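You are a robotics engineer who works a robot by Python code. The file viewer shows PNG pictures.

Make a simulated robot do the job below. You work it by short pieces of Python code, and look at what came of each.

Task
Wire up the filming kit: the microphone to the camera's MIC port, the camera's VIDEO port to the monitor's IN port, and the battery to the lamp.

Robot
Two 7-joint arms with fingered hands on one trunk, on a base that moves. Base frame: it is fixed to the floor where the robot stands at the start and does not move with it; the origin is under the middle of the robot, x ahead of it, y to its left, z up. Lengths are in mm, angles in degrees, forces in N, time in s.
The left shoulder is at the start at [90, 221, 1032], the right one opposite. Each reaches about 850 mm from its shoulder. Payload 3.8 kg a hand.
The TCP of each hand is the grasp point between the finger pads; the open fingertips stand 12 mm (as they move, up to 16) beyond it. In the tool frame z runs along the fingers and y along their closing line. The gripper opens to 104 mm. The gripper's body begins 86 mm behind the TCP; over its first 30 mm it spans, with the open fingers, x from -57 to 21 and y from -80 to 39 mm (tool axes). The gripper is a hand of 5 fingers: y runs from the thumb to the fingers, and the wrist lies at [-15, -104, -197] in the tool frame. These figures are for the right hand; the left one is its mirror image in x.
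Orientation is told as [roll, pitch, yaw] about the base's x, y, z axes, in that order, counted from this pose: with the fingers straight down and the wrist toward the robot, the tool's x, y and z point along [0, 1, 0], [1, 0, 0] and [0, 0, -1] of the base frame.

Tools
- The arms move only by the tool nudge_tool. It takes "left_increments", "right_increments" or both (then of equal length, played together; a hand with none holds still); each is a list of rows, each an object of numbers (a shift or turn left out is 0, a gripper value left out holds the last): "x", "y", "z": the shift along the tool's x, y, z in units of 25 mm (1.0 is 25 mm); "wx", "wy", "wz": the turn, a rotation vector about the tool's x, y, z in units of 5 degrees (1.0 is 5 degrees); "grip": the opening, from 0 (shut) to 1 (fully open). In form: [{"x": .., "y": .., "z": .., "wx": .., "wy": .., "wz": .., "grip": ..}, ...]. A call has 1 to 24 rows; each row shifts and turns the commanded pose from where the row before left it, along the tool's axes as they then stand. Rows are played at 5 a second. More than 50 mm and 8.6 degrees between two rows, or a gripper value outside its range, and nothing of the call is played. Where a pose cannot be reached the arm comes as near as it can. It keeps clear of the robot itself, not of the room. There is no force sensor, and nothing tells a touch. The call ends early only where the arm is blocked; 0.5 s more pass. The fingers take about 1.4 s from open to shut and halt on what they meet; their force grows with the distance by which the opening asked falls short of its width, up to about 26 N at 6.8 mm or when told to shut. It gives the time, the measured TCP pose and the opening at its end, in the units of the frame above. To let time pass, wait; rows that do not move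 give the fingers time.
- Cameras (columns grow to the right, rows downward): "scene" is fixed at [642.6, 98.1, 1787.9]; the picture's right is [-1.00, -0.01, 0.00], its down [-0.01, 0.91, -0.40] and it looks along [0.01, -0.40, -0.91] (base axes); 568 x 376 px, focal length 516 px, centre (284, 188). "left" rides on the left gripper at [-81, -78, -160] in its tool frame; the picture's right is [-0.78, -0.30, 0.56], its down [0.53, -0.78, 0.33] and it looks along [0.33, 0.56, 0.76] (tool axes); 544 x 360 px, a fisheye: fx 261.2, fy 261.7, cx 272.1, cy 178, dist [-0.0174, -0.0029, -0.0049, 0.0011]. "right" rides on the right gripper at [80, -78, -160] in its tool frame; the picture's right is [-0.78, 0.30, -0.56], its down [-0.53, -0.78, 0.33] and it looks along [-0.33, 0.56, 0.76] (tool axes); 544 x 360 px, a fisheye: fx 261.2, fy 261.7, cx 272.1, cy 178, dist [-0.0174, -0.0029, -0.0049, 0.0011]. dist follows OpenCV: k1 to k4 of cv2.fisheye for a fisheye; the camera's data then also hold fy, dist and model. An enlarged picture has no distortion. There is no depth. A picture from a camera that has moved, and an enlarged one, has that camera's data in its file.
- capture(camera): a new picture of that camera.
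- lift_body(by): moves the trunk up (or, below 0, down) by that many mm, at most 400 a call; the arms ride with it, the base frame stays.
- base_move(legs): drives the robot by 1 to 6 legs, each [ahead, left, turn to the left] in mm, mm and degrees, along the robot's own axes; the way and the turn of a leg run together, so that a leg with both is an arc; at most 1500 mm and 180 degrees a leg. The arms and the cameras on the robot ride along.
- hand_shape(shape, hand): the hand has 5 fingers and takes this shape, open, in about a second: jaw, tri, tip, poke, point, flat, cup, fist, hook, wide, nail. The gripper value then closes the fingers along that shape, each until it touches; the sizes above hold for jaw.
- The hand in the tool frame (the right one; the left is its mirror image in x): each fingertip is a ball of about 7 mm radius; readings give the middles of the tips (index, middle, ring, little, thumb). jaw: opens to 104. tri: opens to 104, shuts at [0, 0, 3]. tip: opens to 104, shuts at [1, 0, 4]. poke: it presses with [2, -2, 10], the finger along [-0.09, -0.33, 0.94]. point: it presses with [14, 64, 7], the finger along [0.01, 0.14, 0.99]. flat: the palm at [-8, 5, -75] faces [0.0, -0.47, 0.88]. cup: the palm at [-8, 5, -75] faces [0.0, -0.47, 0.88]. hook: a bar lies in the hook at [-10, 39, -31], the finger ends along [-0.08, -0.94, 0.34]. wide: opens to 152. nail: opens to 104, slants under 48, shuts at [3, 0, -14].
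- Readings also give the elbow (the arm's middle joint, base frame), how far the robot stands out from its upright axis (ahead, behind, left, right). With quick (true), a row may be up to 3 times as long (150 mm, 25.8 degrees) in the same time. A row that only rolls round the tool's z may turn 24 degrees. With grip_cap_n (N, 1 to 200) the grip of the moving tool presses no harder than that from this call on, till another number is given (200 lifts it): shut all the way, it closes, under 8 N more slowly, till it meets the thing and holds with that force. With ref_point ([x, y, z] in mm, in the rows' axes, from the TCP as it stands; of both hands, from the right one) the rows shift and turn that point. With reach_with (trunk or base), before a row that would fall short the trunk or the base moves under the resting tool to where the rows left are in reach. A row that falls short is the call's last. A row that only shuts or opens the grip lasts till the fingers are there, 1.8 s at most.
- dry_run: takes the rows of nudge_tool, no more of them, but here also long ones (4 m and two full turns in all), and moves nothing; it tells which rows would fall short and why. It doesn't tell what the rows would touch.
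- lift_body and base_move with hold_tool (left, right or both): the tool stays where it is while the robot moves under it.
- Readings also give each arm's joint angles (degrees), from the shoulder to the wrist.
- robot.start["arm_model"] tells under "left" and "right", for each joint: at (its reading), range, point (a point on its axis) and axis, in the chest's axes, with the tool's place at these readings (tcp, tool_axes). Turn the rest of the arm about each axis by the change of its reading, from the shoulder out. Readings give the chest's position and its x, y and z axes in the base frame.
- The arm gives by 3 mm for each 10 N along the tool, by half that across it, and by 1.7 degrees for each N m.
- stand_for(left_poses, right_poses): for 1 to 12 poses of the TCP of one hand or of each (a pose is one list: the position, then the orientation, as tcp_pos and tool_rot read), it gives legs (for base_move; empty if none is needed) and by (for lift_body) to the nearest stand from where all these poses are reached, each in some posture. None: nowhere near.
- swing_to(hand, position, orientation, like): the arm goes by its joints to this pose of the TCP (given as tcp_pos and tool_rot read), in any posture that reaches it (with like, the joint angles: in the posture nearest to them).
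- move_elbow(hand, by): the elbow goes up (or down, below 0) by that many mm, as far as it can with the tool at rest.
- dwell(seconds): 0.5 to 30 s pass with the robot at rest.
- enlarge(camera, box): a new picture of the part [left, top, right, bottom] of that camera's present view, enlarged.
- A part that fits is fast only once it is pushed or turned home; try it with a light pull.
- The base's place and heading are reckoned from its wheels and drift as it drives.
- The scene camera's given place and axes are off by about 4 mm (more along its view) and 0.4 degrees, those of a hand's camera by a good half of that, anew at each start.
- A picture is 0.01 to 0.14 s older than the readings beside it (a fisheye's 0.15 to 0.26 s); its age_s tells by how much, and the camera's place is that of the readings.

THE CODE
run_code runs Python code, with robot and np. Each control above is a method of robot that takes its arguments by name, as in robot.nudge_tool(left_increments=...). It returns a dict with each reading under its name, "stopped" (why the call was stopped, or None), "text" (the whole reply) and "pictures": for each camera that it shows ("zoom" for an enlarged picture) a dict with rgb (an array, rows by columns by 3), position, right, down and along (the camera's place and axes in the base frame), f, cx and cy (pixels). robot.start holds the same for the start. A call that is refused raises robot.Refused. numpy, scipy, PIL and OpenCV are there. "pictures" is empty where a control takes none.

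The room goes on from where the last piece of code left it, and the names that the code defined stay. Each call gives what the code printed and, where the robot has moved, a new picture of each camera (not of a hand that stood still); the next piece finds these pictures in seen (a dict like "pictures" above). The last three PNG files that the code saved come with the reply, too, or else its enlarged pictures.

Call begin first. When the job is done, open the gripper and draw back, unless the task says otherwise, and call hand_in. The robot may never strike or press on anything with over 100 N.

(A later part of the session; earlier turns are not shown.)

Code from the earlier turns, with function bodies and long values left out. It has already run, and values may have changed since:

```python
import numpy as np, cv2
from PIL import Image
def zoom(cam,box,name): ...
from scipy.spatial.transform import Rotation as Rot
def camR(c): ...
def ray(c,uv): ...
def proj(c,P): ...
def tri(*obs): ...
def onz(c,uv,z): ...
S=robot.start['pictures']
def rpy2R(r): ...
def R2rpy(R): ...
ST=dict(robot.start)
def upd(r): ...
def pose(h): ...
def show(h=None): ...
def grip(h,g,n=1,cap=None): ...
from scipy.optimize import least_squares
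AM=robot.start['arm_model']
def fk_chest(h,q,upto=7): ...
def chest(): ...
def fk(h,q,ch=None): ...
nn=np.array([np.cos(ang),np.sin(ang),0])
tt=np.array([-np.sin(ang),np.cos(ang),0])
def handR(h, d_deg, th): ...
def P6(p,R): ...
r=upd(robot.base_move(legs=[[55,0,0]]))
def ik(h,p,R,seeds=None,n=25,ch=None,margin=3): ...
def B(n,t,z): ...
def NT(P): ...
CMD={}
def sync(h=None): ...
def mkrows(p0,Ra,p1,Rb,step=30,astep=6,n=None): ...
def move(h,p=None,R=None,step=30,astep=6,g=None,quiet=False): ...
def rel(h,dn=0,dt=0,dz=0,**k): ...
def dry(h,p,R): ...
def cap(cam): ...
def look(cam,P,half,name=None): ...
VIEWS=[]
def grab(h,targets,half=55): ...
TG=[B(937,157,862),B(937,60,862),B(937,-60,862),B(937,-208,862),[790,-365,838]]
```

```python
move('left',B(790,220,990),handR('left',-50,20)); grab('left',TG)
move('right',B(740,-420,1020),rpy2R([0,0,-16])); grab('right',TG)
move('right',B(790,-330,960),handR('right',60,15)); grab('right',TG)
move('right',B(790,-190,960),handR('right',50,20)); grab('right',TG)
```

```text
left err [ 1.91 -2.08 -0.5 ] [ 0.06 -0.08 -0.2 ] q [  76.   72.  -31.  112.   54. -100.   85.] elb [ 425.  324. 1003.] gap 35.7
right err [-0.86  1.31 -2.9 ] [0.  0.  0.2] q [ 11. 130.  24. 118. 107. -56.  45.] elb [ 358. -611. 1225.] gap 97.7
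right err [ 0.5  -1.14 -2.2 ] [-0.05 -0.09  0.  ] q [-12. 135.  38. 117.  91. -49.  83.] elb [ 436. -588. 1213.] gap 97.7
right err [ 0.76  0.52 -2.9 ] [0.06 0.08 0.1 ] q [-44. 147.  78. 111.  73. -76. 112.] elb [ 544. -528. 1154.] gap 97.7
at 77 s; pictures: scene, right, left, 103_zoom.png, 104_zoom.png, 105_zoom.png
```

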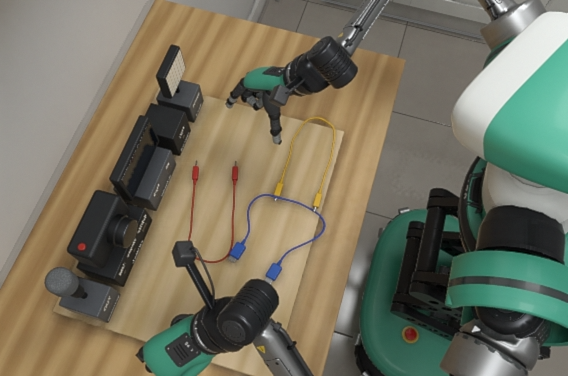

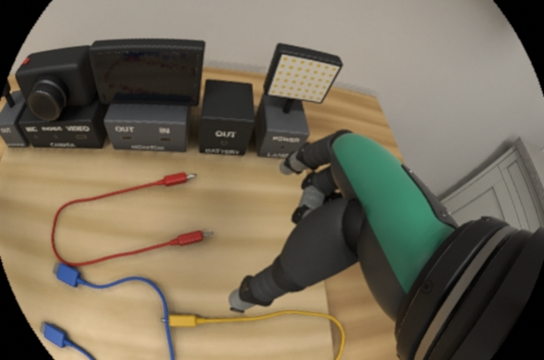

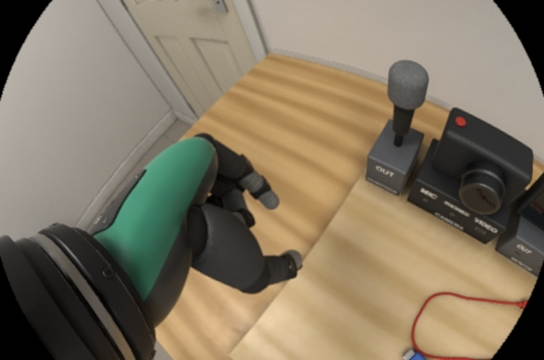

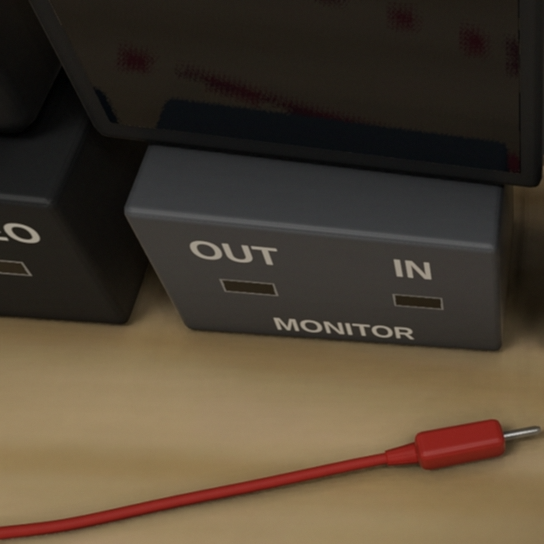

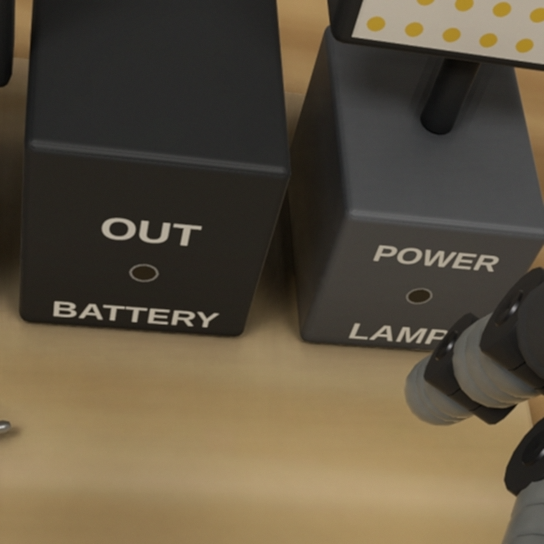

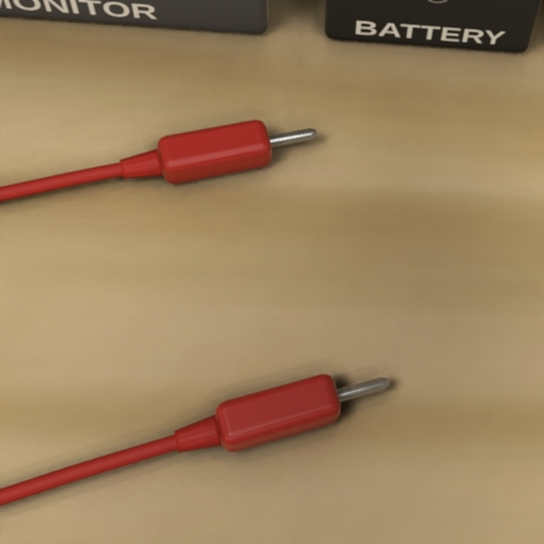

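```python
def rect(c,O,ex,ey,w,h,res):
    # image centred on O, ex to the right, ey downward
    xs=(np.arange(int(w/res))-(int(w/res)-1)/2)*res; ys=(np.arange(int(h/res))-(int(h/res)-1)/2)*res
    P=np.asarray(O)[None,None]+xs[None,:,None]*np.asarray(ex)+ys[:,None,None]*np.asarray(ey)
    uv=proj(c,P).astype(np.float32)-0.5
    behind=((P-c['position'])@c['along'])<5
    uv[behind]=-100
    return cv2.remap(c['rgb'],uv[...,0],uv[...,1],cv2.INTER_CUBIC,borderValue=0)
UP=np.array([0,0,1.])
rows=[]
for V in VIEWS:
    im=None
    for a in V['z'][::-1]:
        r_=rect(a,B(937,-30,862),-tt,-UP,520,70,0.4)
        if im is None: im=r_
        else:
            m=r_.sum(2)>0; im[m]=r_[m]
    rows.append(im)
Image.fromarray(np.vstack(rows)).save('a.png')
```

```text
at 77 s; pictures: a.png
```

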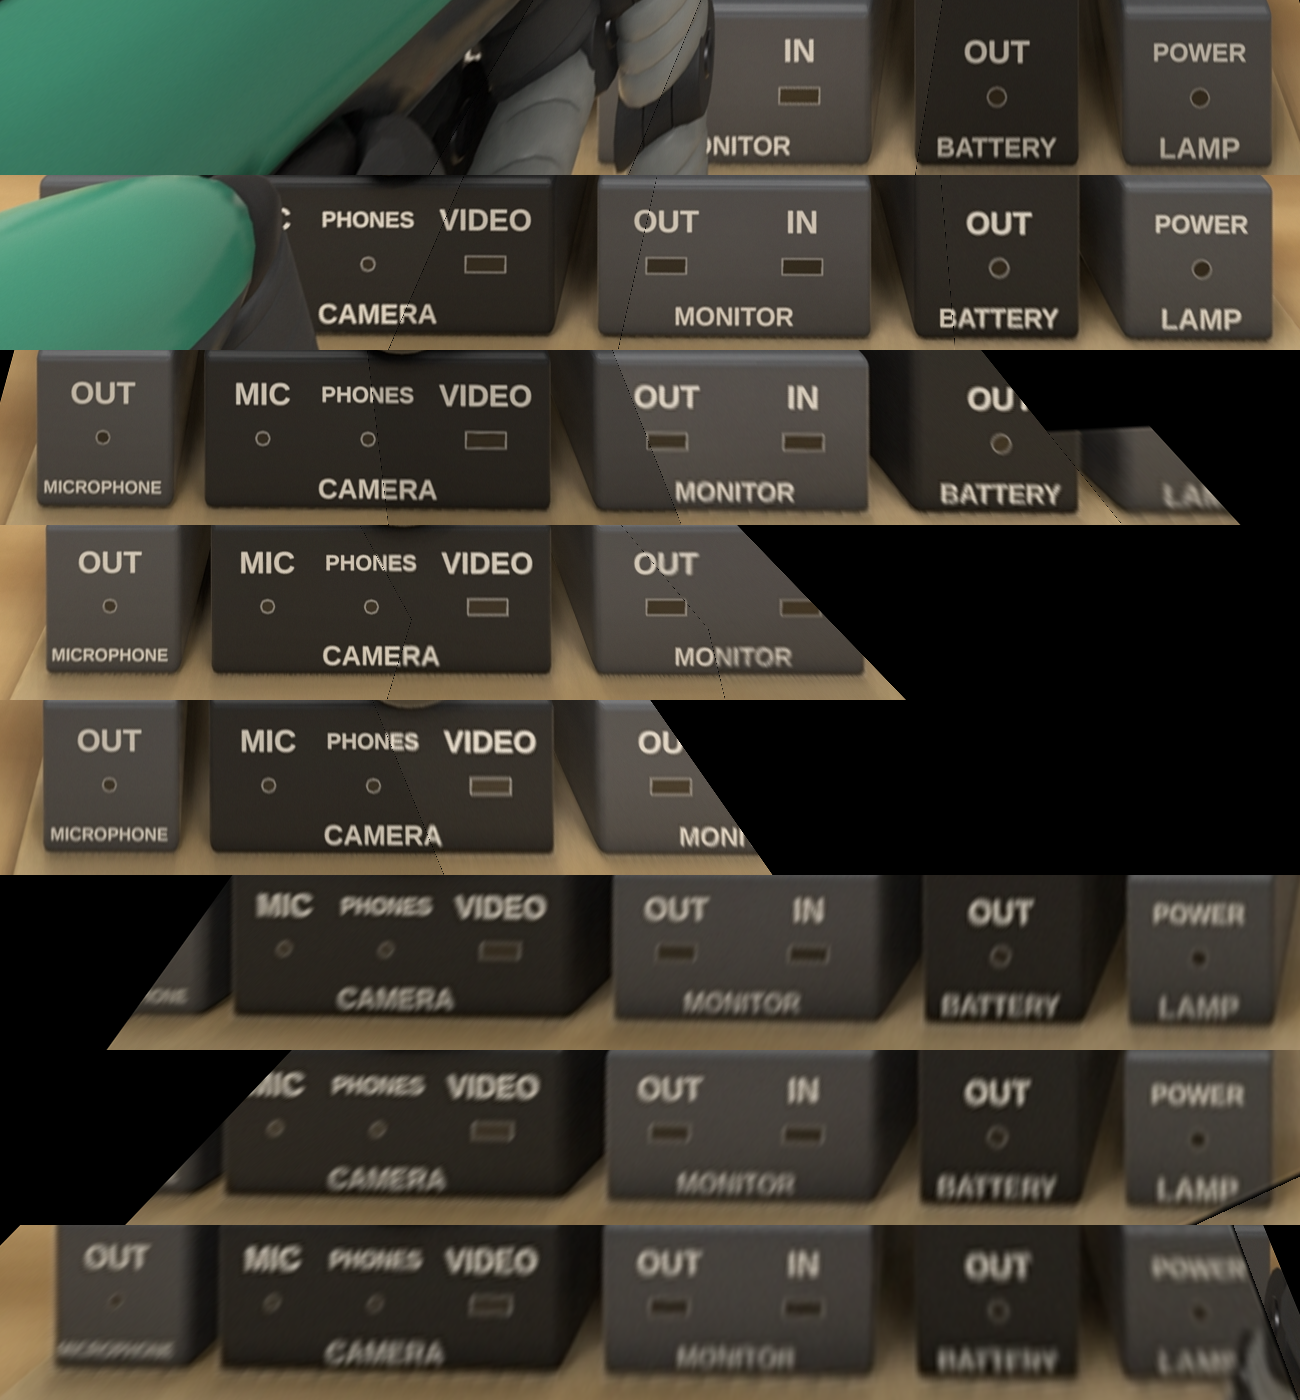

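```python
PT={'micout':188,'mic':124,'phones':82.5,'video':35.5,'mout':-36.5,'min':-90.5,'bat':-169.5,'lamp':-250}
RES=0.15
def ring_t(kind):
    N=int(26/RES); xs=(np.arange(N)-(N-1)/2)*RES; X,Y=np.meshgrid(xs,xs)
    if kind=='v': d=np.abs(np.maximum(np.abs(X)-8.1,np.abs(Y)-3.4)); m=np.maximum(np.abs(X)-8.1,np.abs(Y)-3.4)<2
    else: r0=2.75 if kind=='a' else 3.8; d=np.abs(np.hypot(X,Y)-r0); m=np.hypot(X,Y)<r0+2
    return np.exp(-d**2/(2*0.4**2)).astype(np.float32)
KIND={'micout':'a','mic':'a','phones':'a','video':'v','mout':'v','min':'v','bat':'p','lamp':'p'}
def find_port(c,P,kind,search=10):
    W=26+2*search
    im=rect(c,P,-tt,-UP,W,W,RES).astype(np.float32); g=im[...,0]
    g=g-cv2.GaussianBlur(g,(0,0),1.2/RES); g=np.clip(g,-3,25)
    T=ring_t(kind); T=T-cv2.GaussianBlur(T,(0,0),1.2/RES)
    hh=int(6.5/RES); hw=int((11 if kind=='v' else 6.5)/RES); N=T.shape[0]; a0=N//2-hh; b0=N//2-hw
    T=T[a0:N-a0,b0:N-b0]
    M=cv2.matchTemplate(g,T,cv2.TM_CCOEFF_NORMED); j,i=np.unravel_index(M.argmax(),M.shape)
    x=(i+(T.shape[1]-1)/2-(g.shape[1]-1)/2)*RES; y=(j+(T.shape[0]-1)/2-(g.shape[0]-1)/2)*RES
    Q=np.asarray(P)-tt*x-UP*y
    return Q,float(M.max())
def bestzoom(V,P):
    best=None
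    for a in V['z']:
        if (P-a['position'])@a['along']<5: continue
        uv=proj(a,P)
        if 25<uv[0]<519 and 25<uv[1]<519:
            if best is None or a['f']>best['f']: best=a
    return best
OBS=[]
for vi,V in enumerate(VIEWS):
    for k,t in PT.items():
        a=bestzoom(V,B(937,t,862))
        if a is None: continue
        Q,s=find_port(a,B(937,t,862),KIND[k])
        print(vi,k,NT(Q),round(s,2))
        if s>0.55: OBS.append((vi,k,Q))
```

```text
0 micout [937.   173.53 876.02] 0.2
0 mic [937.   132.63 850.38] 0.19
0 phones [937.    67.13 854.88] 0.27
0 video [937.    34.52 877.23] 0.2
0 mout [937.   -26.23 862.23] 0.19
0 min [937.   -89.68 858.62] 0.91
0 bat [ 937.   -168.83  858.17] 0.88
0 lamp [ 937.   -249.92  857.73] 0.91
1 micout [937.   185.23 864.33] 0.17
1 mic [937.   113.58 874.83] 0.27
1 phones [937.    82.88 861.48] 0.88
1 video [937.    35.88 861.17] 0.84
1 mout [937.   -36.58 860.58] 0.89
1 min [937.   -90.88 860.27] 0.89
1 bat [ 937.   -169.72  859.83] 0.86
1 lamp [ 937.   -250.82  859.23] 0.89
2 micout [937.   188.83 862.08] 0.9
2 mic [937.   124.83 861.62] 0.87
2 phones [937.    82.88 861.17] 0.88
2 video [937.    35.58 860.88] 0.86
2 mout [937.   -36.72 860.42] 0.85
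2 min [937.   -91.48 859.98] 0.86
2 bat [ 937.   -170.48  859.38] 0.82
3 micout [937.   185.97 864.62] 0.86
3 mic [937.   122.88 864.33] 0.83
3 phones [937.    81.38 864.17] 0.83
3 video [937.    34.83 864.17] 0.77
3 mout [937.   -36.58 864.02] 0.7
3 min [937.   -90.43 863.88] 0.52
4 micout [937.   186.28 862.98] 0.9
4 mic [937.   122.57 862.83] 0.86
4 phones [937.    80.63 862.67] 0.86
4 video [937.    33.78 862.38] 0.8
4 mout [937.   -38.38 862.23] 0.86
5 mic [937.   116.28 867.48] 0.66
5 phones [937.    75.68 867.02] 0.64
5 video [937.    29.88 866.58] 0.49
5 mout [937.   -40.48 865.98] 0.58
5 min [937.   -93.28 865.23] 0.8
5 bat [ 937.   -170.17  864.48] 0.8
5 lamp [ 937.   -249.47  863.58] 0.86
6 mic [937.   119.73 865.67] 0.59
6 phones [937.    78.98 865.08] 0.6
6 video [937.    32.87 864.62] 0.52
6 mout [937.   -37.93 863.88] 0.82
6 min [937.   -91.33 863.12] 0.85
6 bat [ 937.   -168.83  862.38] 0.83
6 lamp [ 937.   -248.88  861.33] 0.9
7 micout [937.   183.88 866.58] 0.8
7 mic [937.   121.22 865.98] 0.79
7 phones [937.    80.03 865.52] 0.79
7 video [937.    33.78 864.92] 0.76
7 mout [937.   -37.48 864.33] 0.85
7 min [937.   -91.17 863.58] 0.86
7 bat [ 937.   -169.13  862.83] 0.84
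7 lamp [ 937.   -249.62  861.77] 0.89
at 77 s; pictures: none, as the robot has not moved
```

```python
KEYS=list(PT)
def corr(c,m,pv=None):
    c=dict(c); Rc=camR(c)
    pos=np.array(c['position'],float)+Rc@m[:3]; Rn=Rc@Rot.from_rotvec(np.radians(m[3:])).as_matrix()
    if pv is not None:
        pos=pos+pv[:3]; Rn=Rot.from_rotvec(np.radians(pv[3:])).as_matrix()@Rn
    c['position']=pos; c['right'],c['down'],c['along']=Rn.T; return c
def ba():
    nv=len(VIEWS)
    def unpack(x): return {'left':x[:6],'right':x[6:12]},x[12:15],x[15:23],x[23:].reshape(nv,6)
    def f(x):
        M,(n0,sl,z0),ts,pv=unpack(x); res=[]
        cs=[corr(V['full'],M[V['h']],pv[i]) for i,V in enumerate(VIEWS)]; Rs=[camR(c) for c in cs]
        for vi,k,Q in OBS:
            c0=VIEWS[vi]['full']; d=camR(c0).T@(Q-c0['position']); d/=np.linalg.norm(d); d=Rs[vi]@d
            t=ts[KEYS.index(k)]; P=B(n0+sl*t,t,z0)
            res+=list(np.cross(P-cs[vi]['position'],d)/0.12)
        for h in M: res+=list(M[h][:3]/2)+list(M[h][3:]/0.25)
        res+=list((pv[:,:3]/0.7).ravel())+list((pv[:,3:]/0.1).ravel())
        return np.array(res)
    x0=np.r_[np.zeros(12),937,0,862,[PT[k] for k in KEYS],np.zeros(nv*6)]
    s=least_squares(f,x0,loss='soft_l1'); M,pl,ts,pv=unpack(s.x)
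    cov=np.linalg.inv(s.jac.T@s.jac); sd=np.sqrt(np.diag(cov))
    print(M,sd[:15]); print('plane',pl[0],np.degrees(pl[1]),pl[2],dict(zip(KEYS,ts.round(1)))); print(pv); print('rms',np.sqrt(np.mean(s.fun[:3*len(OBS)]**2))*0.12)
    return M,pl,ts
MNT,PL,TS=ba()
```

```text
{'left': array([-1.28, -1.15,  1.13,  0.14,  0.11,  0.05]), 'right': array([-0.85,  0.99, -0.12,  0.18, -0.  , -0.1 ])} [1.01 1.25 1.55 0.15 0.1  0.14 1.21 1.27 1.51 0.2  0.1  0.12 1.32 0.   1.92]
plane 937.7917929207806 0.32809650815626706 862.4974946022857 {'micout': np.float64(188.8), 'mic': np.float64(124.9), 'phones': np.float64(83.0), 'video': np.float64(36.0), 'mout': np.float64(-36.0), 'min': np.float64(-90.0), 'bat': np.float64(-168.0), 'lamp': np.float64(-248.1)}
[[ 0.1   0.11 -0.15  0.02 -0.   -0.03]
 [ 0.18  0.07 -0.29 -0.01  0.01  0.07]
 [-0.05 -0.75 -0.1  -0.06  0.01  0.03]
 [-0.38 -0.04  0.47  0.01  0.   -0.06]
 [ 0.13  0.39  0.12  0.06 -0.03 -0.03]
 [-0.65 -0.08  0.26  0.03  0.02  0.04]
 [ 0.34 -0.07  0.1  -0.04 -0.03  0.  ]
 [ 0.18  0.18 -0.37  0.    0.01 -0.03]]
rms 0.03077041155569337
at 77 s; pictures: none, as the robot has not moved
```

```python
PORT={k:B(PL[0]+PL[1]*t,t,PL[2]) for k,t in zip(KEYS,TS)}
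HD=-16.33; ang=np.radians(HD); nn=np.array([np.cos(ang),np.sin(ang),0]); tt=np.array([-np.sin(ang),np.cos(ang),0])
print({k:NT(v) for k,v in PORT.items()})
def cc(c,h): return corr(c,MNT[h])
def grid(im,res,step=10):
    im=im.copy(); H,W=im.shape[:2]
    ov=im.copy()
    for k in range(-30,31):
        x=int(round((W-1)/2+k*step/res)); y=int(round((H-1)/2+k*step/res))
        col=(0,255,255) if k==0 else (255,255,255)
        cv2.line(ov,(x,0),(x,H),col,1); cv2.line(ov,(0,y),(W,y),col,1)
    return cv2.addWeighted(ov,0.3,im,0.7,0)
EX=np.array([0,-1.,0]);EY=np.array([-1.,0,0])
ims=[]
for vi in [0,1,6,7]:
    V=VIEWS[vi]; col=[]
    for P in ([828,-356,838],[748,-356,838]):
        a=bestzoom(V,np.array(P,float)); col.append(grid(rect(cc(a,V['h']),P,EX,EY,70,30,0.125),0.125))
    ims.append(np.hstack(col))
Image.fromarray(np.vstack(ims)).save('a.png')
```

```text
{'micout': array([937.77, 194.22, 862.5 ]), 'mic': array([937.77, 130.3 , 862.5 ]), 'phones': array([937.77,  88.38, 862.5 ]), 'video': array([937.78,  41.43, 862.5 ]), 'mout': array([937.78, -30.55, 862.5 ]), 'min': array([937.78, -84.58, 862.5 ]), 'bat': array([ 937.78, -162.65,  862.5 ]), 'lamp': array([ 937.78, -242.7 ,  862.5 ])}
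at 77 s; pictures: a.png
```

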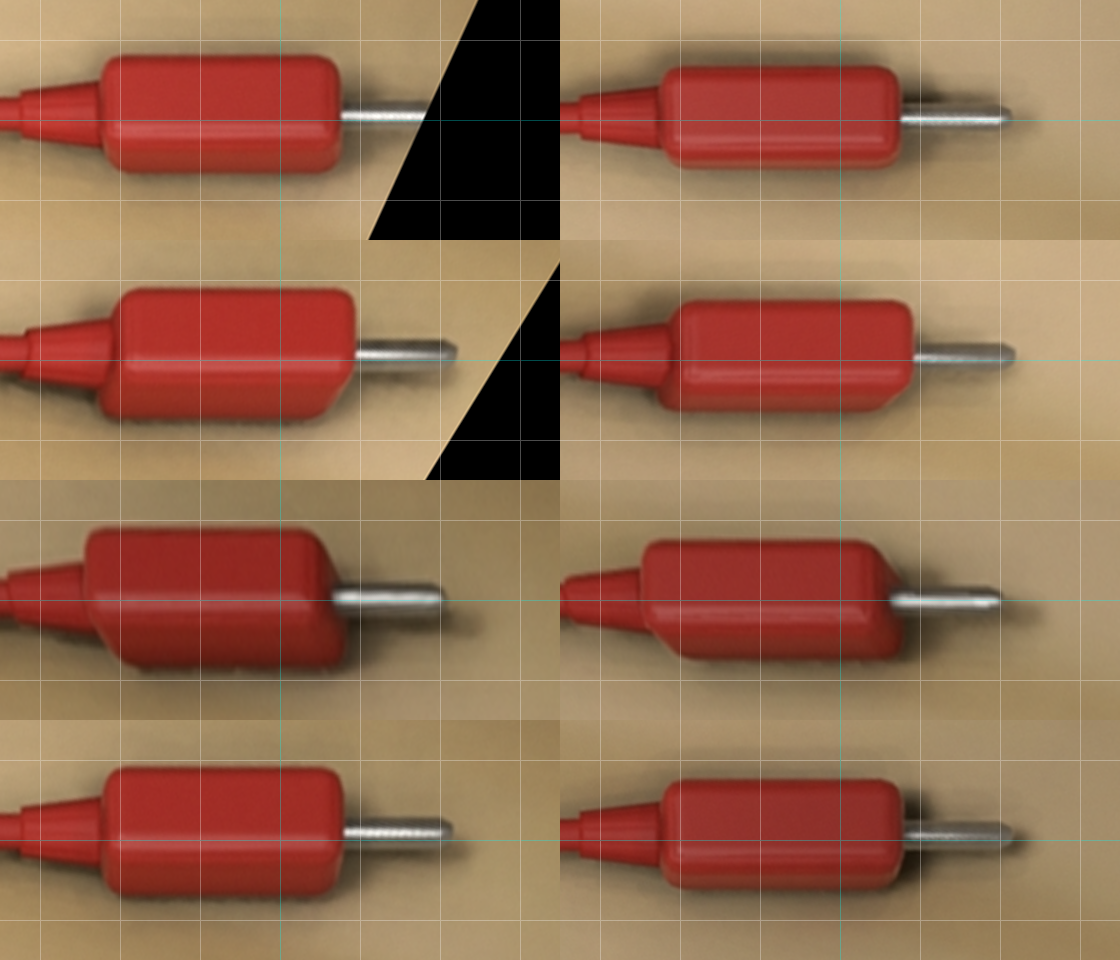

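```python
F=lambda i: cc(VIEWS[i]['full'],VIEWS[i]['h'])
for nm,obs in [('mic top',[(F(3),(428,38)),(F(4),(409,70))]),('red button',[(F(3),(480,117)),(F(4),(461,121)),(F(7),(26,61))]),('lens c',[(F(3),(483,218)),(F(4),(480,194)),(F(7),(43,105))]),
   ('monitor top right',[(F(0),(295,97)),(F(7),(204,44))]),('lamp top l',[(F(0),(366,72)),(F(7),(278,49))]),('lamp top r',[(F(0),(434,66)),(F(7),(342,62))]),('bat top front r',[(F(0),(370,144)),(F(7),(253,117))])]:
    P,e=tri(*obs); print(nm,NT(P).round(),e)
HS=[((-15,-10,-90),50),((-15,-45,-125),48),((-15,20,-55),42),((0,-40,-55),30),((0,0,-15),28),((-15,-75,-160),48),((-15,-104,-197),50),((-15,-137,-240),62),((80,-78,-160),26),((50,-88,-172),18)]
def spheres(h,p,R,q=None):
    s=1 if h=='right' else -1
    out=[(p+R@np.array([c[0]*s,c[1],c[2]]),r) for c,r in HS]
    if q is not None:
        pts=fk(h,q)[2]
        for a in np.linspace(0,1,7): out.append((pts[3]*(1-a)+pts[5]*a,62 if a==0 else 48))
        for a in np.linspace(0,.8,4): out.append((pts[1]*(1-a)+pts[3]*a,58))
    return out
BOX=[((937,168,800),(1020,220,900)),((965,170,800),(1010,220,1010)),((937,15,800),(1040,155,900)),((925,55,895),(1000,115,962)),((960,20,800),(1030,150,975)),((937,-115,800),(1020,0,900)),((955,-130,890),(1010,15,995)),((937,-197,800),(1020,-128,915)),((937,-275,800),(1020,-210,900)),((955,-285,900),(1010,-200,1005)),((530,-560,0),(1200,900,834))]
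def envclear(sp,skip=()):
    best=(1e9,None)
    for i,(c,r) in enumerate(sp):
        if i in skip: continue
        x=NT(c)
        for j,(lo,hi) in enumerate(BOX):
            d=np.linalg.norm(np.maximum(0,np.maximum(np.array(lo)-x,x-np.array(hi))))-r
            if d<best[0]: best=(round(d,1),(i,j))
    return best
def armclear(s1,s2): return min((round(np.linalg.norm(a-b)-r-s,1),i,j) for i,(a,r) in enumerate(s1) for j,(b,s) in enumerate(s2))
def cursp(h): return spheres(h,*pose(h),ST[h+'_joint angles'])
print(envclear(cursp('left')),envclear(cursp('right')),armclear(cursp('left'),cursp('right')))
```

```text
mic top [ 975.  195. 1012.] [0.82 0.82]
red button [984. 130. 968.] [0.9  0.85 0.22]
lens c [934.  76. 933.] [2.48 2.68 1.26]
monitor top right [ 967. -124.  990.] [0.41 0.41]
lamp top l [ 989. -207.  983.] [0.35 0.35]
lamp top r [ 963. -277.  999.] [1.68 1.68]
bat top front r [ 944. -193.  909.] [1.44 1.44]
(np.float64(138.2), (10, 10)) (np.float64(109.2), (4, 10)) (np.float64(232.1), 7, 8)
at 77 s; pictures: none, as the robot has not moved
```

```python
CAMT={'right':(np.array([80,-78,-160.]),np.array([[-0.776,0.296,-0.557],[-0.535,-0.777,0.333],[-0.334,0.556,0.761]]).T),
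      'left':(np.array([-81,-78,-160.]),np.array([[-0.776,-0.296,0.557],[0.535,-0.777,0.333],[0.334,0.556,0.761]]).T)}
FE={k:S['left'][k] for k in ['f','fy','cx','cy','dist','model']}
def camof(h,p,R):
    c=dict(FE); c['position']=p+R@CAMT[h][0]; c['right'],c['down'],c['along']=(R@CAMT[h][1]).T; return c
def observer(h,T,C,others,q0=None,n=6,wq=0.05,clear=35,w_c=0.3):
    lo=np.array(AM[h]['range'])[:,0]+8; hi=np.array(AM[h]['range'])[:,1]-8
    q0=np.array(ST[h+'_joint angles']) if q0 is None else np.array(q0,float)
    oc=np.array([c for c,r in others]); orr=np.array([r for c,r in others])
    blo=np.array([b[0] for b in BOX]); bhi=np.array([b[1] for b in BOX])
    ur=(110,250) if h=='right' else (300,440)
    def f(q):
        p,R,pts=fk(h,q); c=camof(h,p,R); uv=proj(c,T); sp=spheres(h,p,R,q)
        cs=np.array([c_ for c_,r in sp]); rs=np.array([r for c_,r in sp]); x=NT(cs)
        de=np.linalg.norm(np.maximum(0,np.maximum(blo[None]-x[:,None],x[:,None]-bhi[None])),axis=2).min(1)-rs
        de-=np.maximum(0,834-x[:,2])
        do=(np.linalg.norm(cs[:,None]-oc[None],axis=2)-orr[None]).min(1)-rs
        return np.r_[w_c*(c['position']-C),max(0,ur[0]-uv[0],uv[0]-ur[1]),max(0,90-uv[1],uv[1]-270),np.maximum(0,clear-de),np.maximum(0,clear+10-do),wq*(q-q0),0.2*max(0,1000-pts[3][2])]
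    out=[]; rs_=np.random.RandomState(1)
    for i in range(n):
        s=least_squares(f,np.clip(q0+(rs_.randn(7)*35 if i else 0),lo+.1,hi-.1),bounds=(lo,hi),max_nfev=60)
        out.append((s.cost,s.x))
    out.sort(key=lambda a:a[0])
    for cst,q in out[:3]:
        p,R,pts=fk(h,q); c=camof(h,p,R); sp=spheres(h,p,R,q)
        print(round(cst,1),q.round(),'tcp',NT(p).round(),R2rpy(R).round(),'cam',NT(c['position']).round(),'uv',proj(c,T).round(),'elb',NT(pts[3]).round(),envclear(sp),armclear(sp,others))
    q=out[0][1]; return fk(h,q)[:2]+(q,)
pB=np.array([748.2,-348.7,839.3])
RLp=handR('left',-90,20)
qL=ik('left',pB,RLp,seeds=[np.array([96,43,-82,113,46,-70,99.])])[0][0]
oth=spheres('left',pB,RLp,qL)+spheres('left',pB+[0,0,80],RLp,qL)
po,Ro,qo=observer('right',pB,np.array([735,-630,930.]),oth)
```

```text
12.4 [-58. 139.  65.  76. 156. -96. 135.] tcp [ 737. -272.  899.] [ -70.   40. -170.] cam [ 881. -399.  933.] uv [110. 256.] elb [ 548. -562. 1082.] (np.float64(34.8), (2, 10)) (np.float64(110.6), 3, 8)
12.4 [-58. 139.  65.  76. 156. -96. 135.] tcp [ 737. -272.  899.] [ -70.   40. -170.] cam [ 881. -399.  933.] uv [110. 256.] elb [ 548. -562. 1082.] (np.float64(34.8), (2, 10)) (np.float64(110.6), 3, 8)
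514.6 [-58. 139.  43.  66.  39.  46. 115.] tcp [ 921. -319.  884.] [ 56. -22.   1.] cam [ 822. -441. 1001.] uv [108. 249.] elb [ 546. -567. 1072.] (np.float64(30.2), (4, 10)) (np.float64(185.5), 4, 4)
at 77 s; pictures: none, as the robot has not moved
```

```python
def other(h): return 'left' if h=='right' else 'right'
def jpath(h,qs,go=False,n=12,lift=0):
    q0=np.array(ST[h+'_joint angles'],float); oth=cursp(other(h)); P=[]; worst=[(1e9,),(1e9,)]
    for q1 in qs:
        for a in np.linspace(0,1,n+1)[1:]:
            q=q0*(1-a)+np.array(q1)*a; p,R,_=fk(h,q); p=p+UP*lift*np.sin(np.pi*a); sp=spheres(h,p,R,q); P.append((p,R))
            worst=[min(worst[0],envclear(sp)),min(worst[1],armclear(sp,oth))]
        q0=np.array(q1)
    print('path clear',worst)
    if go:
        if worst[0][0]<10 or worst[1][0]<10: print('too tight'); return False
        return follow(h,P)
def follow(h,P,step=35,astep=7):
    rows=[]; cur=CMD[h]
    for p,R in P: rows+=mkrows(*cur,p,R,step,astep); cur=(p,R)
    for i in range(0,len(rows),24):
        r=upd(robot.nudge_tool(**{h+'_increments':rows[i:i+24]}))
        if r.get('stopped') or 'short' in r['text']:
            print(r['text']); sync(h); return False
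    CMD[h]=cur; pm,Rm=pose(h)
    print(h,'err',NT(pm-cur[0]),'q',np.round(ST[h+'_joint angles']),'elb',NT(ST[h+'_elbow']).round(),envclear(cursp(h)))
    return True
grip('right',0.1)
jpath('right',[qo],go=True,lift=40)
```

```text
path clear [(np.float64(34.3), (2, 10)), (np.float64(249.6), 8, 8)]
right err [ 0.61  0.46 -1.59] q [-62. 138.  70.  75. 152. -97. 137.] elb [ 551. -564. 1072.] (np.float64(32.7), (2, 10))
at 86 s; pictures: scene, right
```

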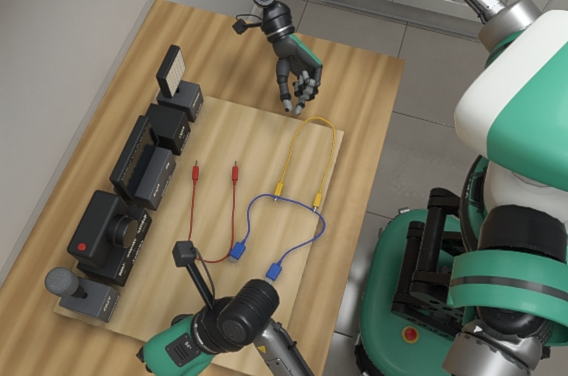

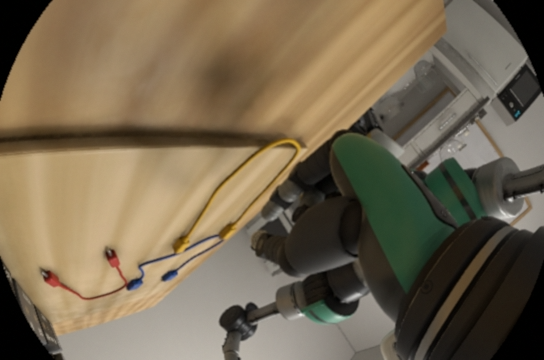

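```python
def upview(c,T,W=60,res=0.1,H=None):
    d=np.asarray(T,float)-c['position']; d/=np.linalg.norm(d); ex=np.cross(d,UP); ex/=np.linalg.norm(ex); ey=np.cross(d,ex)
    return rect(c,T,ex,ey,W,H or W,res)
def lk(h,P,mm):
    # calibrated zoom covering about +-mm round P
    c=cap(h); dist=np.linalg.norm(np.asarray(P)-c['position']); half=max(22,int(mm/dist*c['f']*1.15))
    uv=proj(c,P); H,W=c['rgb'].shape[:2]; half=min(half,170)
    u=np.clip(uv[0],half,W-half); v=np.clip(uv[1],half,H-half)
    a=robot.enlarge(camera=h,box=[int(round(x)) for x in (u-half,v-half,u+half,v+half)])['pictures']['zoom']
    return cc(a,h) if h in MNT else a
def save(im,n): Image.fromarray(np.ascontiguousarray(im)).save(n)
sync('left')
move('left',B(810,40,990),handR('left',-90,20),g=0.28)
move('left',pB+[0,0,45],RLp)
p,R=pose('left')
a=lk('right',p-R[:,2]*40,100); save(grid(rect(a,p-R[:,2]*40,-R[:,1],R[:,2],180,160,0.25),0.25),'a.png')
a=lk('right',p,35); save(grid(rect(a,p,-R[:,1],R[:,2],80,60,0.1),0.1),'b.png')
print(ST['left_fingertips'],ST['left_finger_gap'])
```

```text
left err [1.98 1.89 0.  ] [ 0.1  0.2 -0. ] q [ 81.  53. -36. 112.  61. -93.  64.] elb [497. 278. 978.] gap 30.1
left err [-1.45  1.03 -1.6 ] [ 0.1  0.2 -0. ] q [ 79.  33. -55. 112.  40. -92.  82.] elb [551. 190. 931.] gap 30.1
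[[0.0, 20.9, 4.4], [9.4, -4.0, -46.7], [25.1, -6.8, -55.3], [35.8, -7.6, -62.1], [0.2, -22.4, 2.9]] 30.1
at 90 s; pictures: scene, left, a.png, b.png
```

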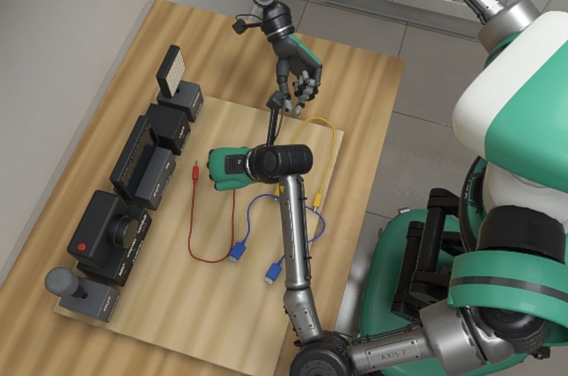

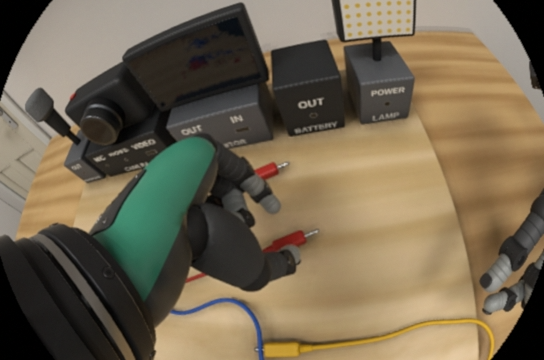

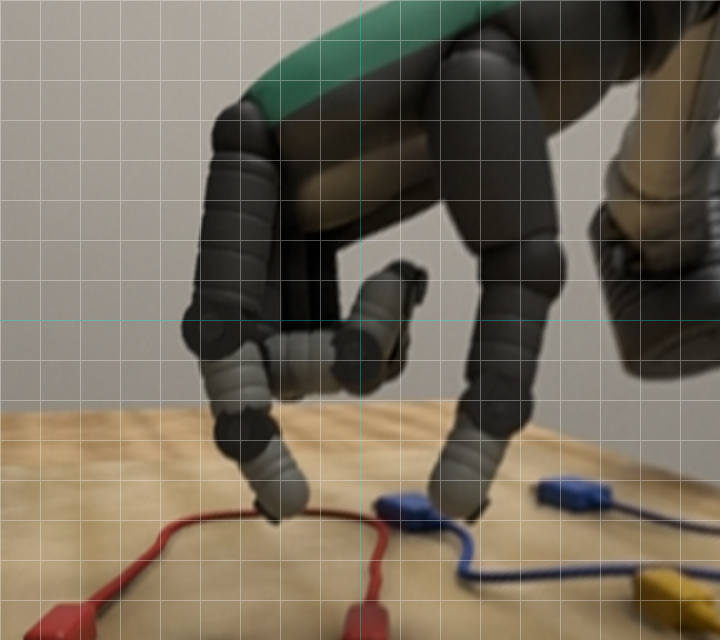

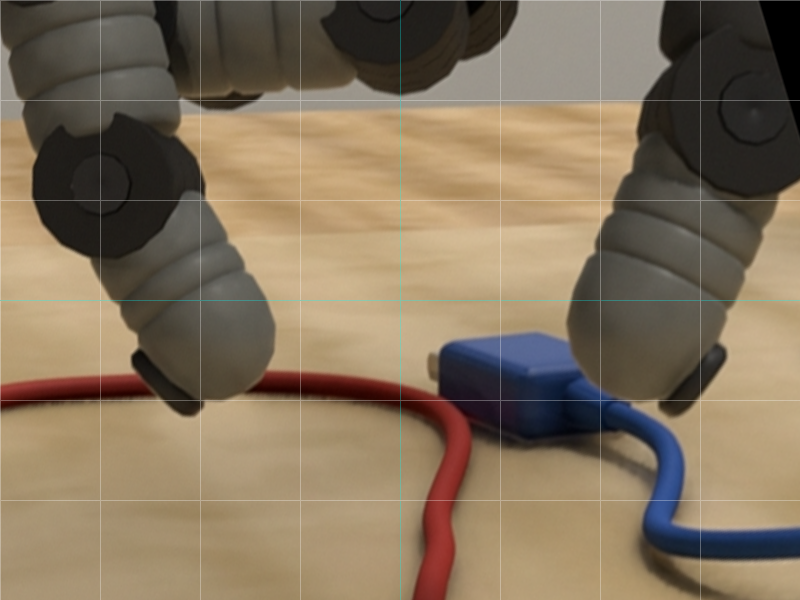

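```python
ims=[]
grip('left',0.11,n=3); p,R=pose('left'); print(ST['left_fingertips'],ST['left_finger_gap'])
a=lk('right',p,35); ims.append(grid(rect(a,p-R[:,2]*5,-R[:,1],R[:,2],70,50,0.1),0.1))
move('left',pB+[0,0,70],RLp)
upd(robot.hand_shape(shape='nail',hand='left'))
for g in (0.25,0.11):
    grip('left',g,n=3); p,R=pose('left'); print(ST['left_fingertips'],ST['left_finger_gap'])
    a=lk('right',p-R[:,2]*20,35); ims.append(grid(rect(a,p-R[:,2]*20,-R[:,1],R[:,2],70,50,0.1),0.1))
save(np.vstack(ims),'a.png')
```

```text
[[-1.2, 11.6, 3.8], [9.4, -4.0, -46.7], [25.1, -6.8, -55.3], [35.8, -7.6, -62.1], [0.1, -13.6, 3.1]] 9.7
left err [-1.55  1.01 -0.1 ] [ 0.1  0.2 -0. ] q [ 82.  32. -53. 111.  42. -94.  82.] elb [558. 187. 938.] gap 11.4
[[-2.0, 20.0, -14.0], [9.4, -4.0, -46.7], [25.1, -6.8, -55.3], [36.2, -7.7, -62.2], [-1.3, -21.4, -14.8]] 26.1
[[-2.9, 11.9, -14.4], [8.7, -4.2, -48.3], [25.2, -7.7, -54.8], [36.2, -7.7, -62.2], [-3.6, -13.5, -15.2]] 10.2
at 98 s; pictures: scene, left, a.png
```

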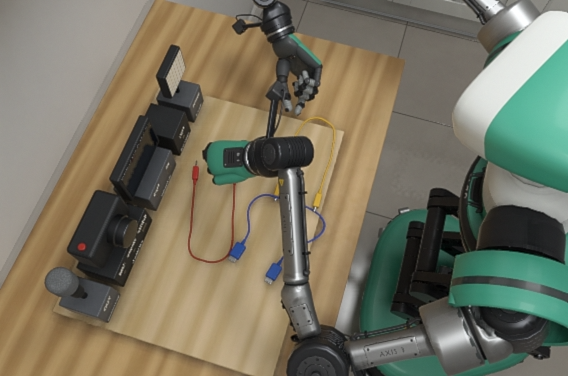

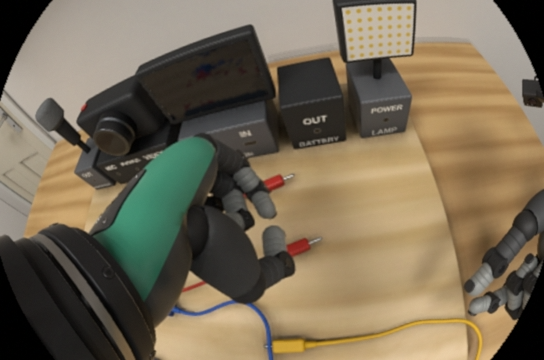

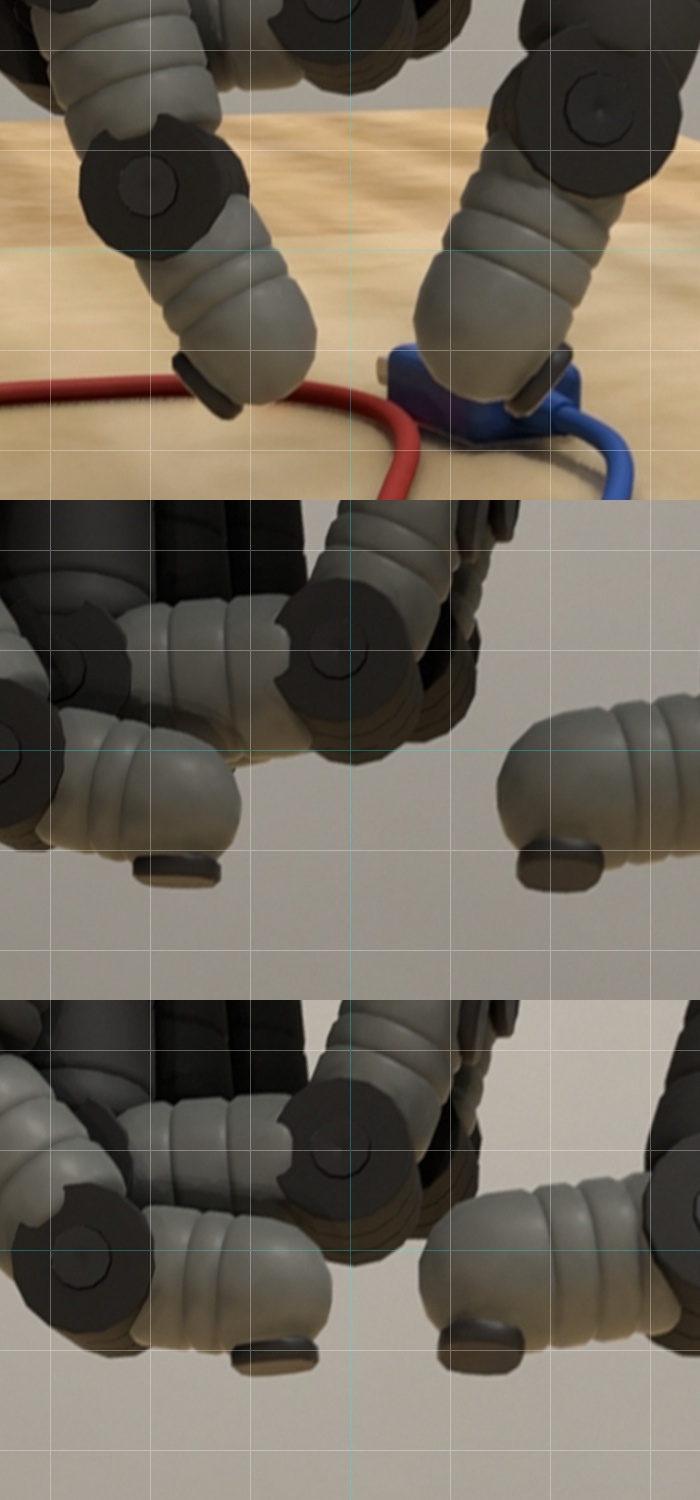

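```python
upd(robot.hand_shape(shape='tip',hand='left')); grip('left',0.24,n=2)
def goto(h,p,R,tol=0.6,it=2,**k):
    # move, then trim by the measured pose
    p=np.array(p,float); ok=move(h,p,R,quiet=True,**k)
    for i in range(it):
        e=p-pose(h)[0]
        if np.linalg.norm(e)<tol or not ok: break
        ok=move(h,CMD[h][0]+e,R,quiet=True)
    print(h,'at',pose(h)[0],NT(pose(h)[0]),'e',NT(pose(h)[0]-p),'q',np.round(ST[h+'_joint angles']),'elb',NT(ST[h+'_elbow']).round(),'gap',ST[h+'_finger_gap'])
upd(robot.move_elbow(hand='left',by=70))
goto('left',[748.8,-346,853],RLp)
def two(P,W=60,res=0.1,hs=('right','left'),name='a.png'):
    cs=[lk(h,P,W*0.6) for h in hs]; save(np.hstack([grid(upview(c,P,W,res),res) for c in cs]),name); return cs
cs=two(pB)
```

```text
left at [ 749.4 -346.8  853.2] [ 816.68 -122.1   853.2 ] e [ 0.8 -0.6  0.2] q [ 93.  40. -75. 112.  47. -79.  93.] elb [555. 217. 984.] gap 25.3
at 104 s; pictures: scene, left, a.png
```

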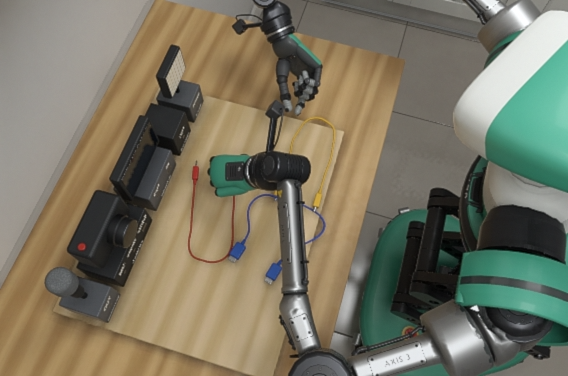

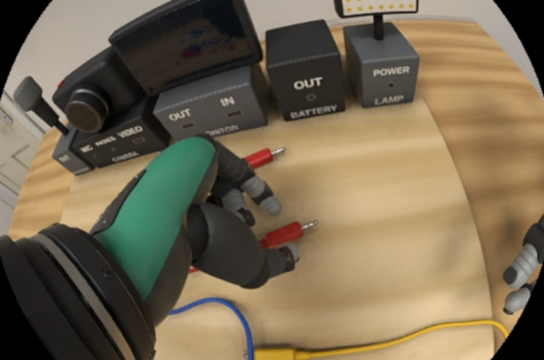

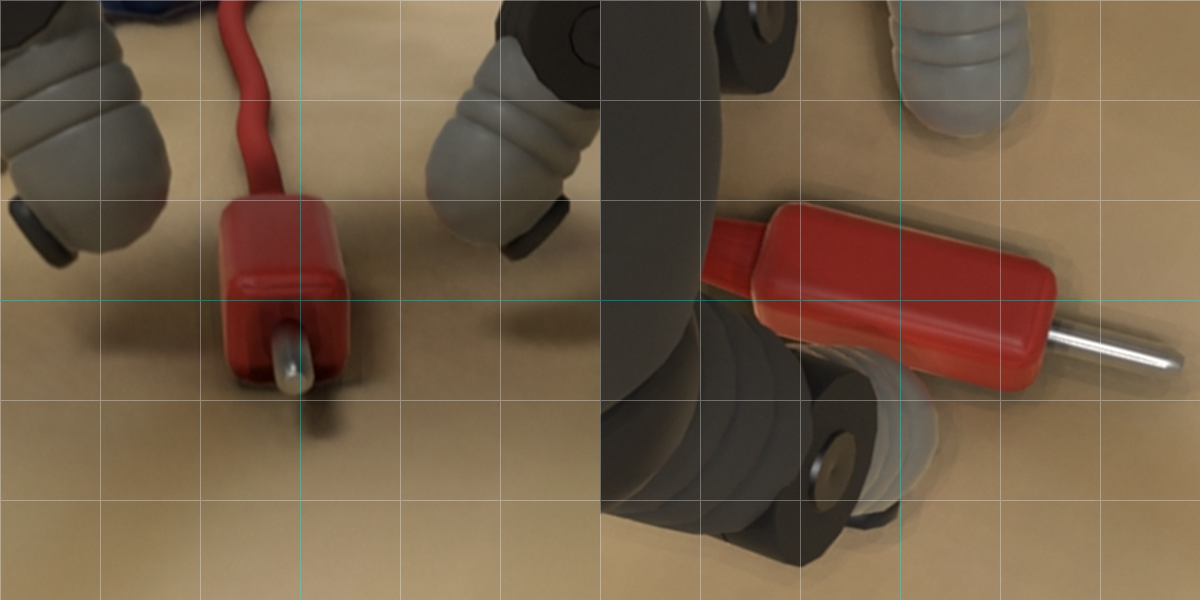

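```python
pA=np.array([828.2,-348.7,839.3])
rel('left',dz=30,g=0.2)
move('left',CMD['left'][0]+[72,0,0],step=15)
a=lk('right',pA+[0,0,40],90); save(grid(rect(a,pA+[0,0,40],-nn,-UP,160,140,0.25),0.25),'a.png')
print(NT(pose('left')[0]),NT(pA))
```

```text
left err [-1.08  1.56  0.1 ] [ 0.1  0.2 -0. ] q [ 95.  40. -72. 111.  50. -82.  91.] elb [558. 216. 996.] gap 22.2
left err [-0.06  0.92 -0.8 ] [ 0.1  0.2 -0. ] q [ 96.  36. -72.  96.  52. -75.  81.] elb [568. 202. 997.] gap 18.6
[ 886.85 -102.69  884.5 ] [ 892.83 -101.77  839.3 ]
at 107 s; pictures: scene, left, a.png
```

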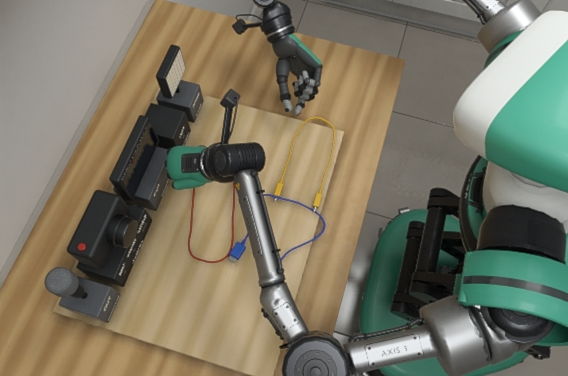

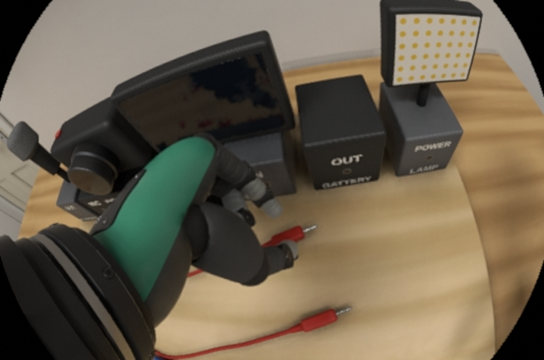

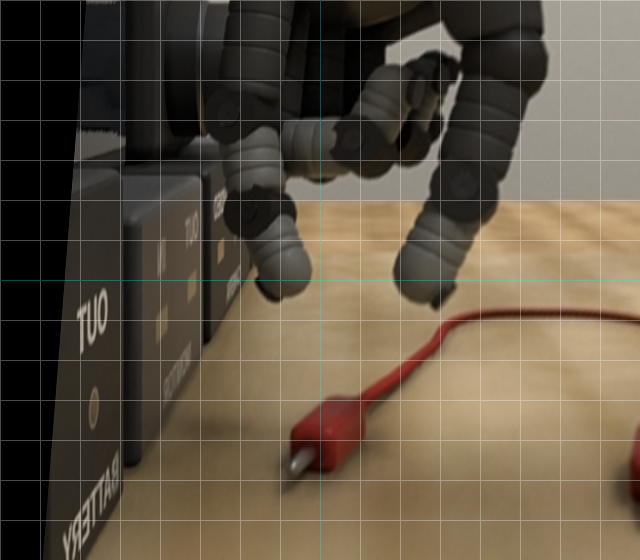

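```python
goto('left',[828.2,-346,858],RLp,step=10)
goto('left',[828.2,-346,848],RLp,step=5)
cs=two(pA)
```

```text
left at [ 830.1 -346.4  857. ] [894.01 -99.03 857.  ] e [ 1.94  0.15 -1.  ] q [ 95.  36. -74.  94.  50. -72.  82.] elb [564. 202. 991.] gap 18.6
left at [ 828.3 -345.5  847.6] [892.03 -98.67 847.6 ] e [-0.04  0.51 -0.4 ] q [ 94.  37. -74.  95.  49. -71.  82.] elb [564. 203. 984.] gap 18.6
at 111 s; pictures: scene, left, a.png
```

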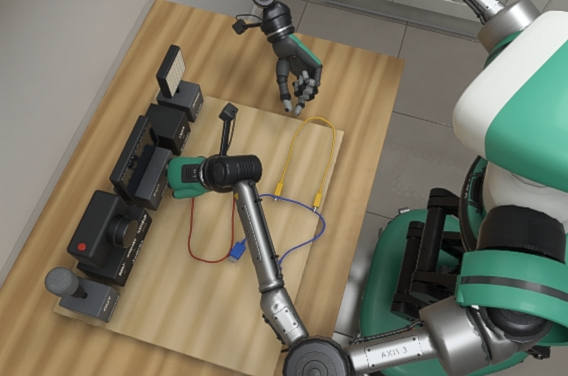

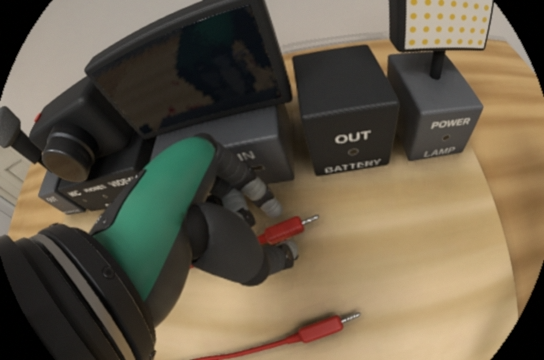

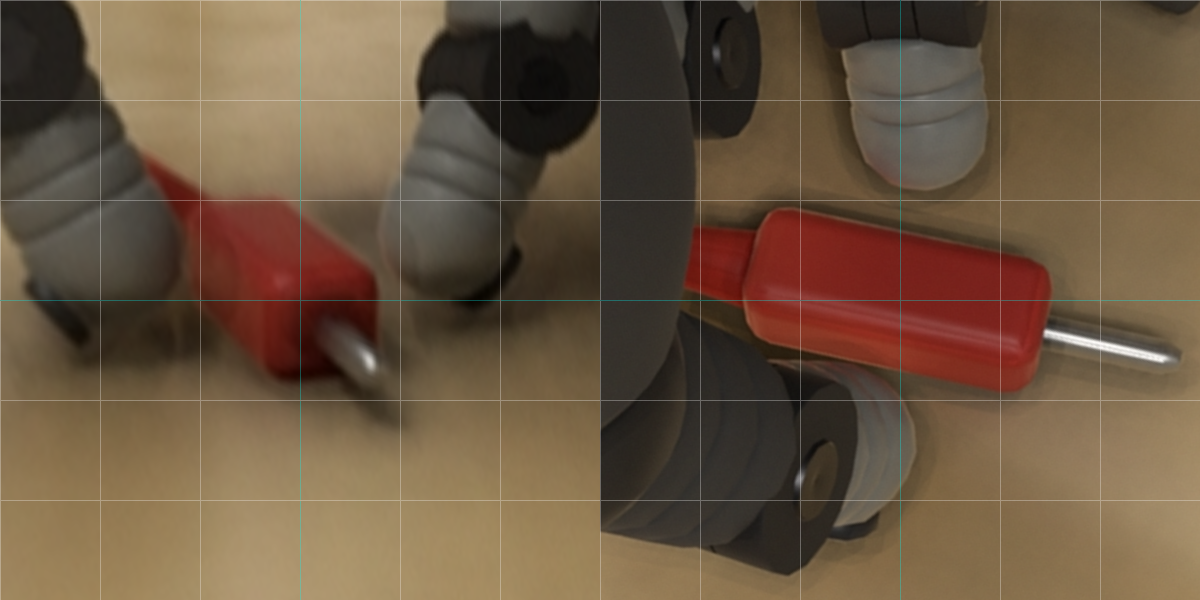

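```python
rel('left',dz=-1.5); rel('left',dz=-1.5); print(pose('left')[0])
c1=lk('right',pA,35)
grip('left',0,n=2,cap=200); print(ST['left_finger_gap'],ST['left_fingertips'],pose('left')[0])
c2=lk('right',pA,35); c3=lk('left',pA,35)
save(np.hstack([grid(upview(c,pA,50,0.1),0.1) for c in (c1,c2,c3)]),'a.png')
```

```text
left err [0.39 1.16 0.1 ] [ 0.1  0.2 -0. ] q [ 94.  37. -74.  95.  49. -71.  82.] elb [564. 203. 984.] gap 18.7
left err [-0.95  0.76  1.6 ] [ 0.1  0.1 -0. ] q [ 94.  37. -74.  95.  49. -71.  82.] elb [564. 203. 985.] gap 19.0
[ 827.7 -345.9  847.3]
5.7 [[-0.8, 9.1, 4.3], [9.6, -3.4, -48.4], [24.8, -6.3, -55.6], [37.4, -7.7, -63.5], [-1.2, -12.7, 2.4]] [ 827.2 -345.8  847.1]
at 113 s; pictures: scene, left, a.png
```

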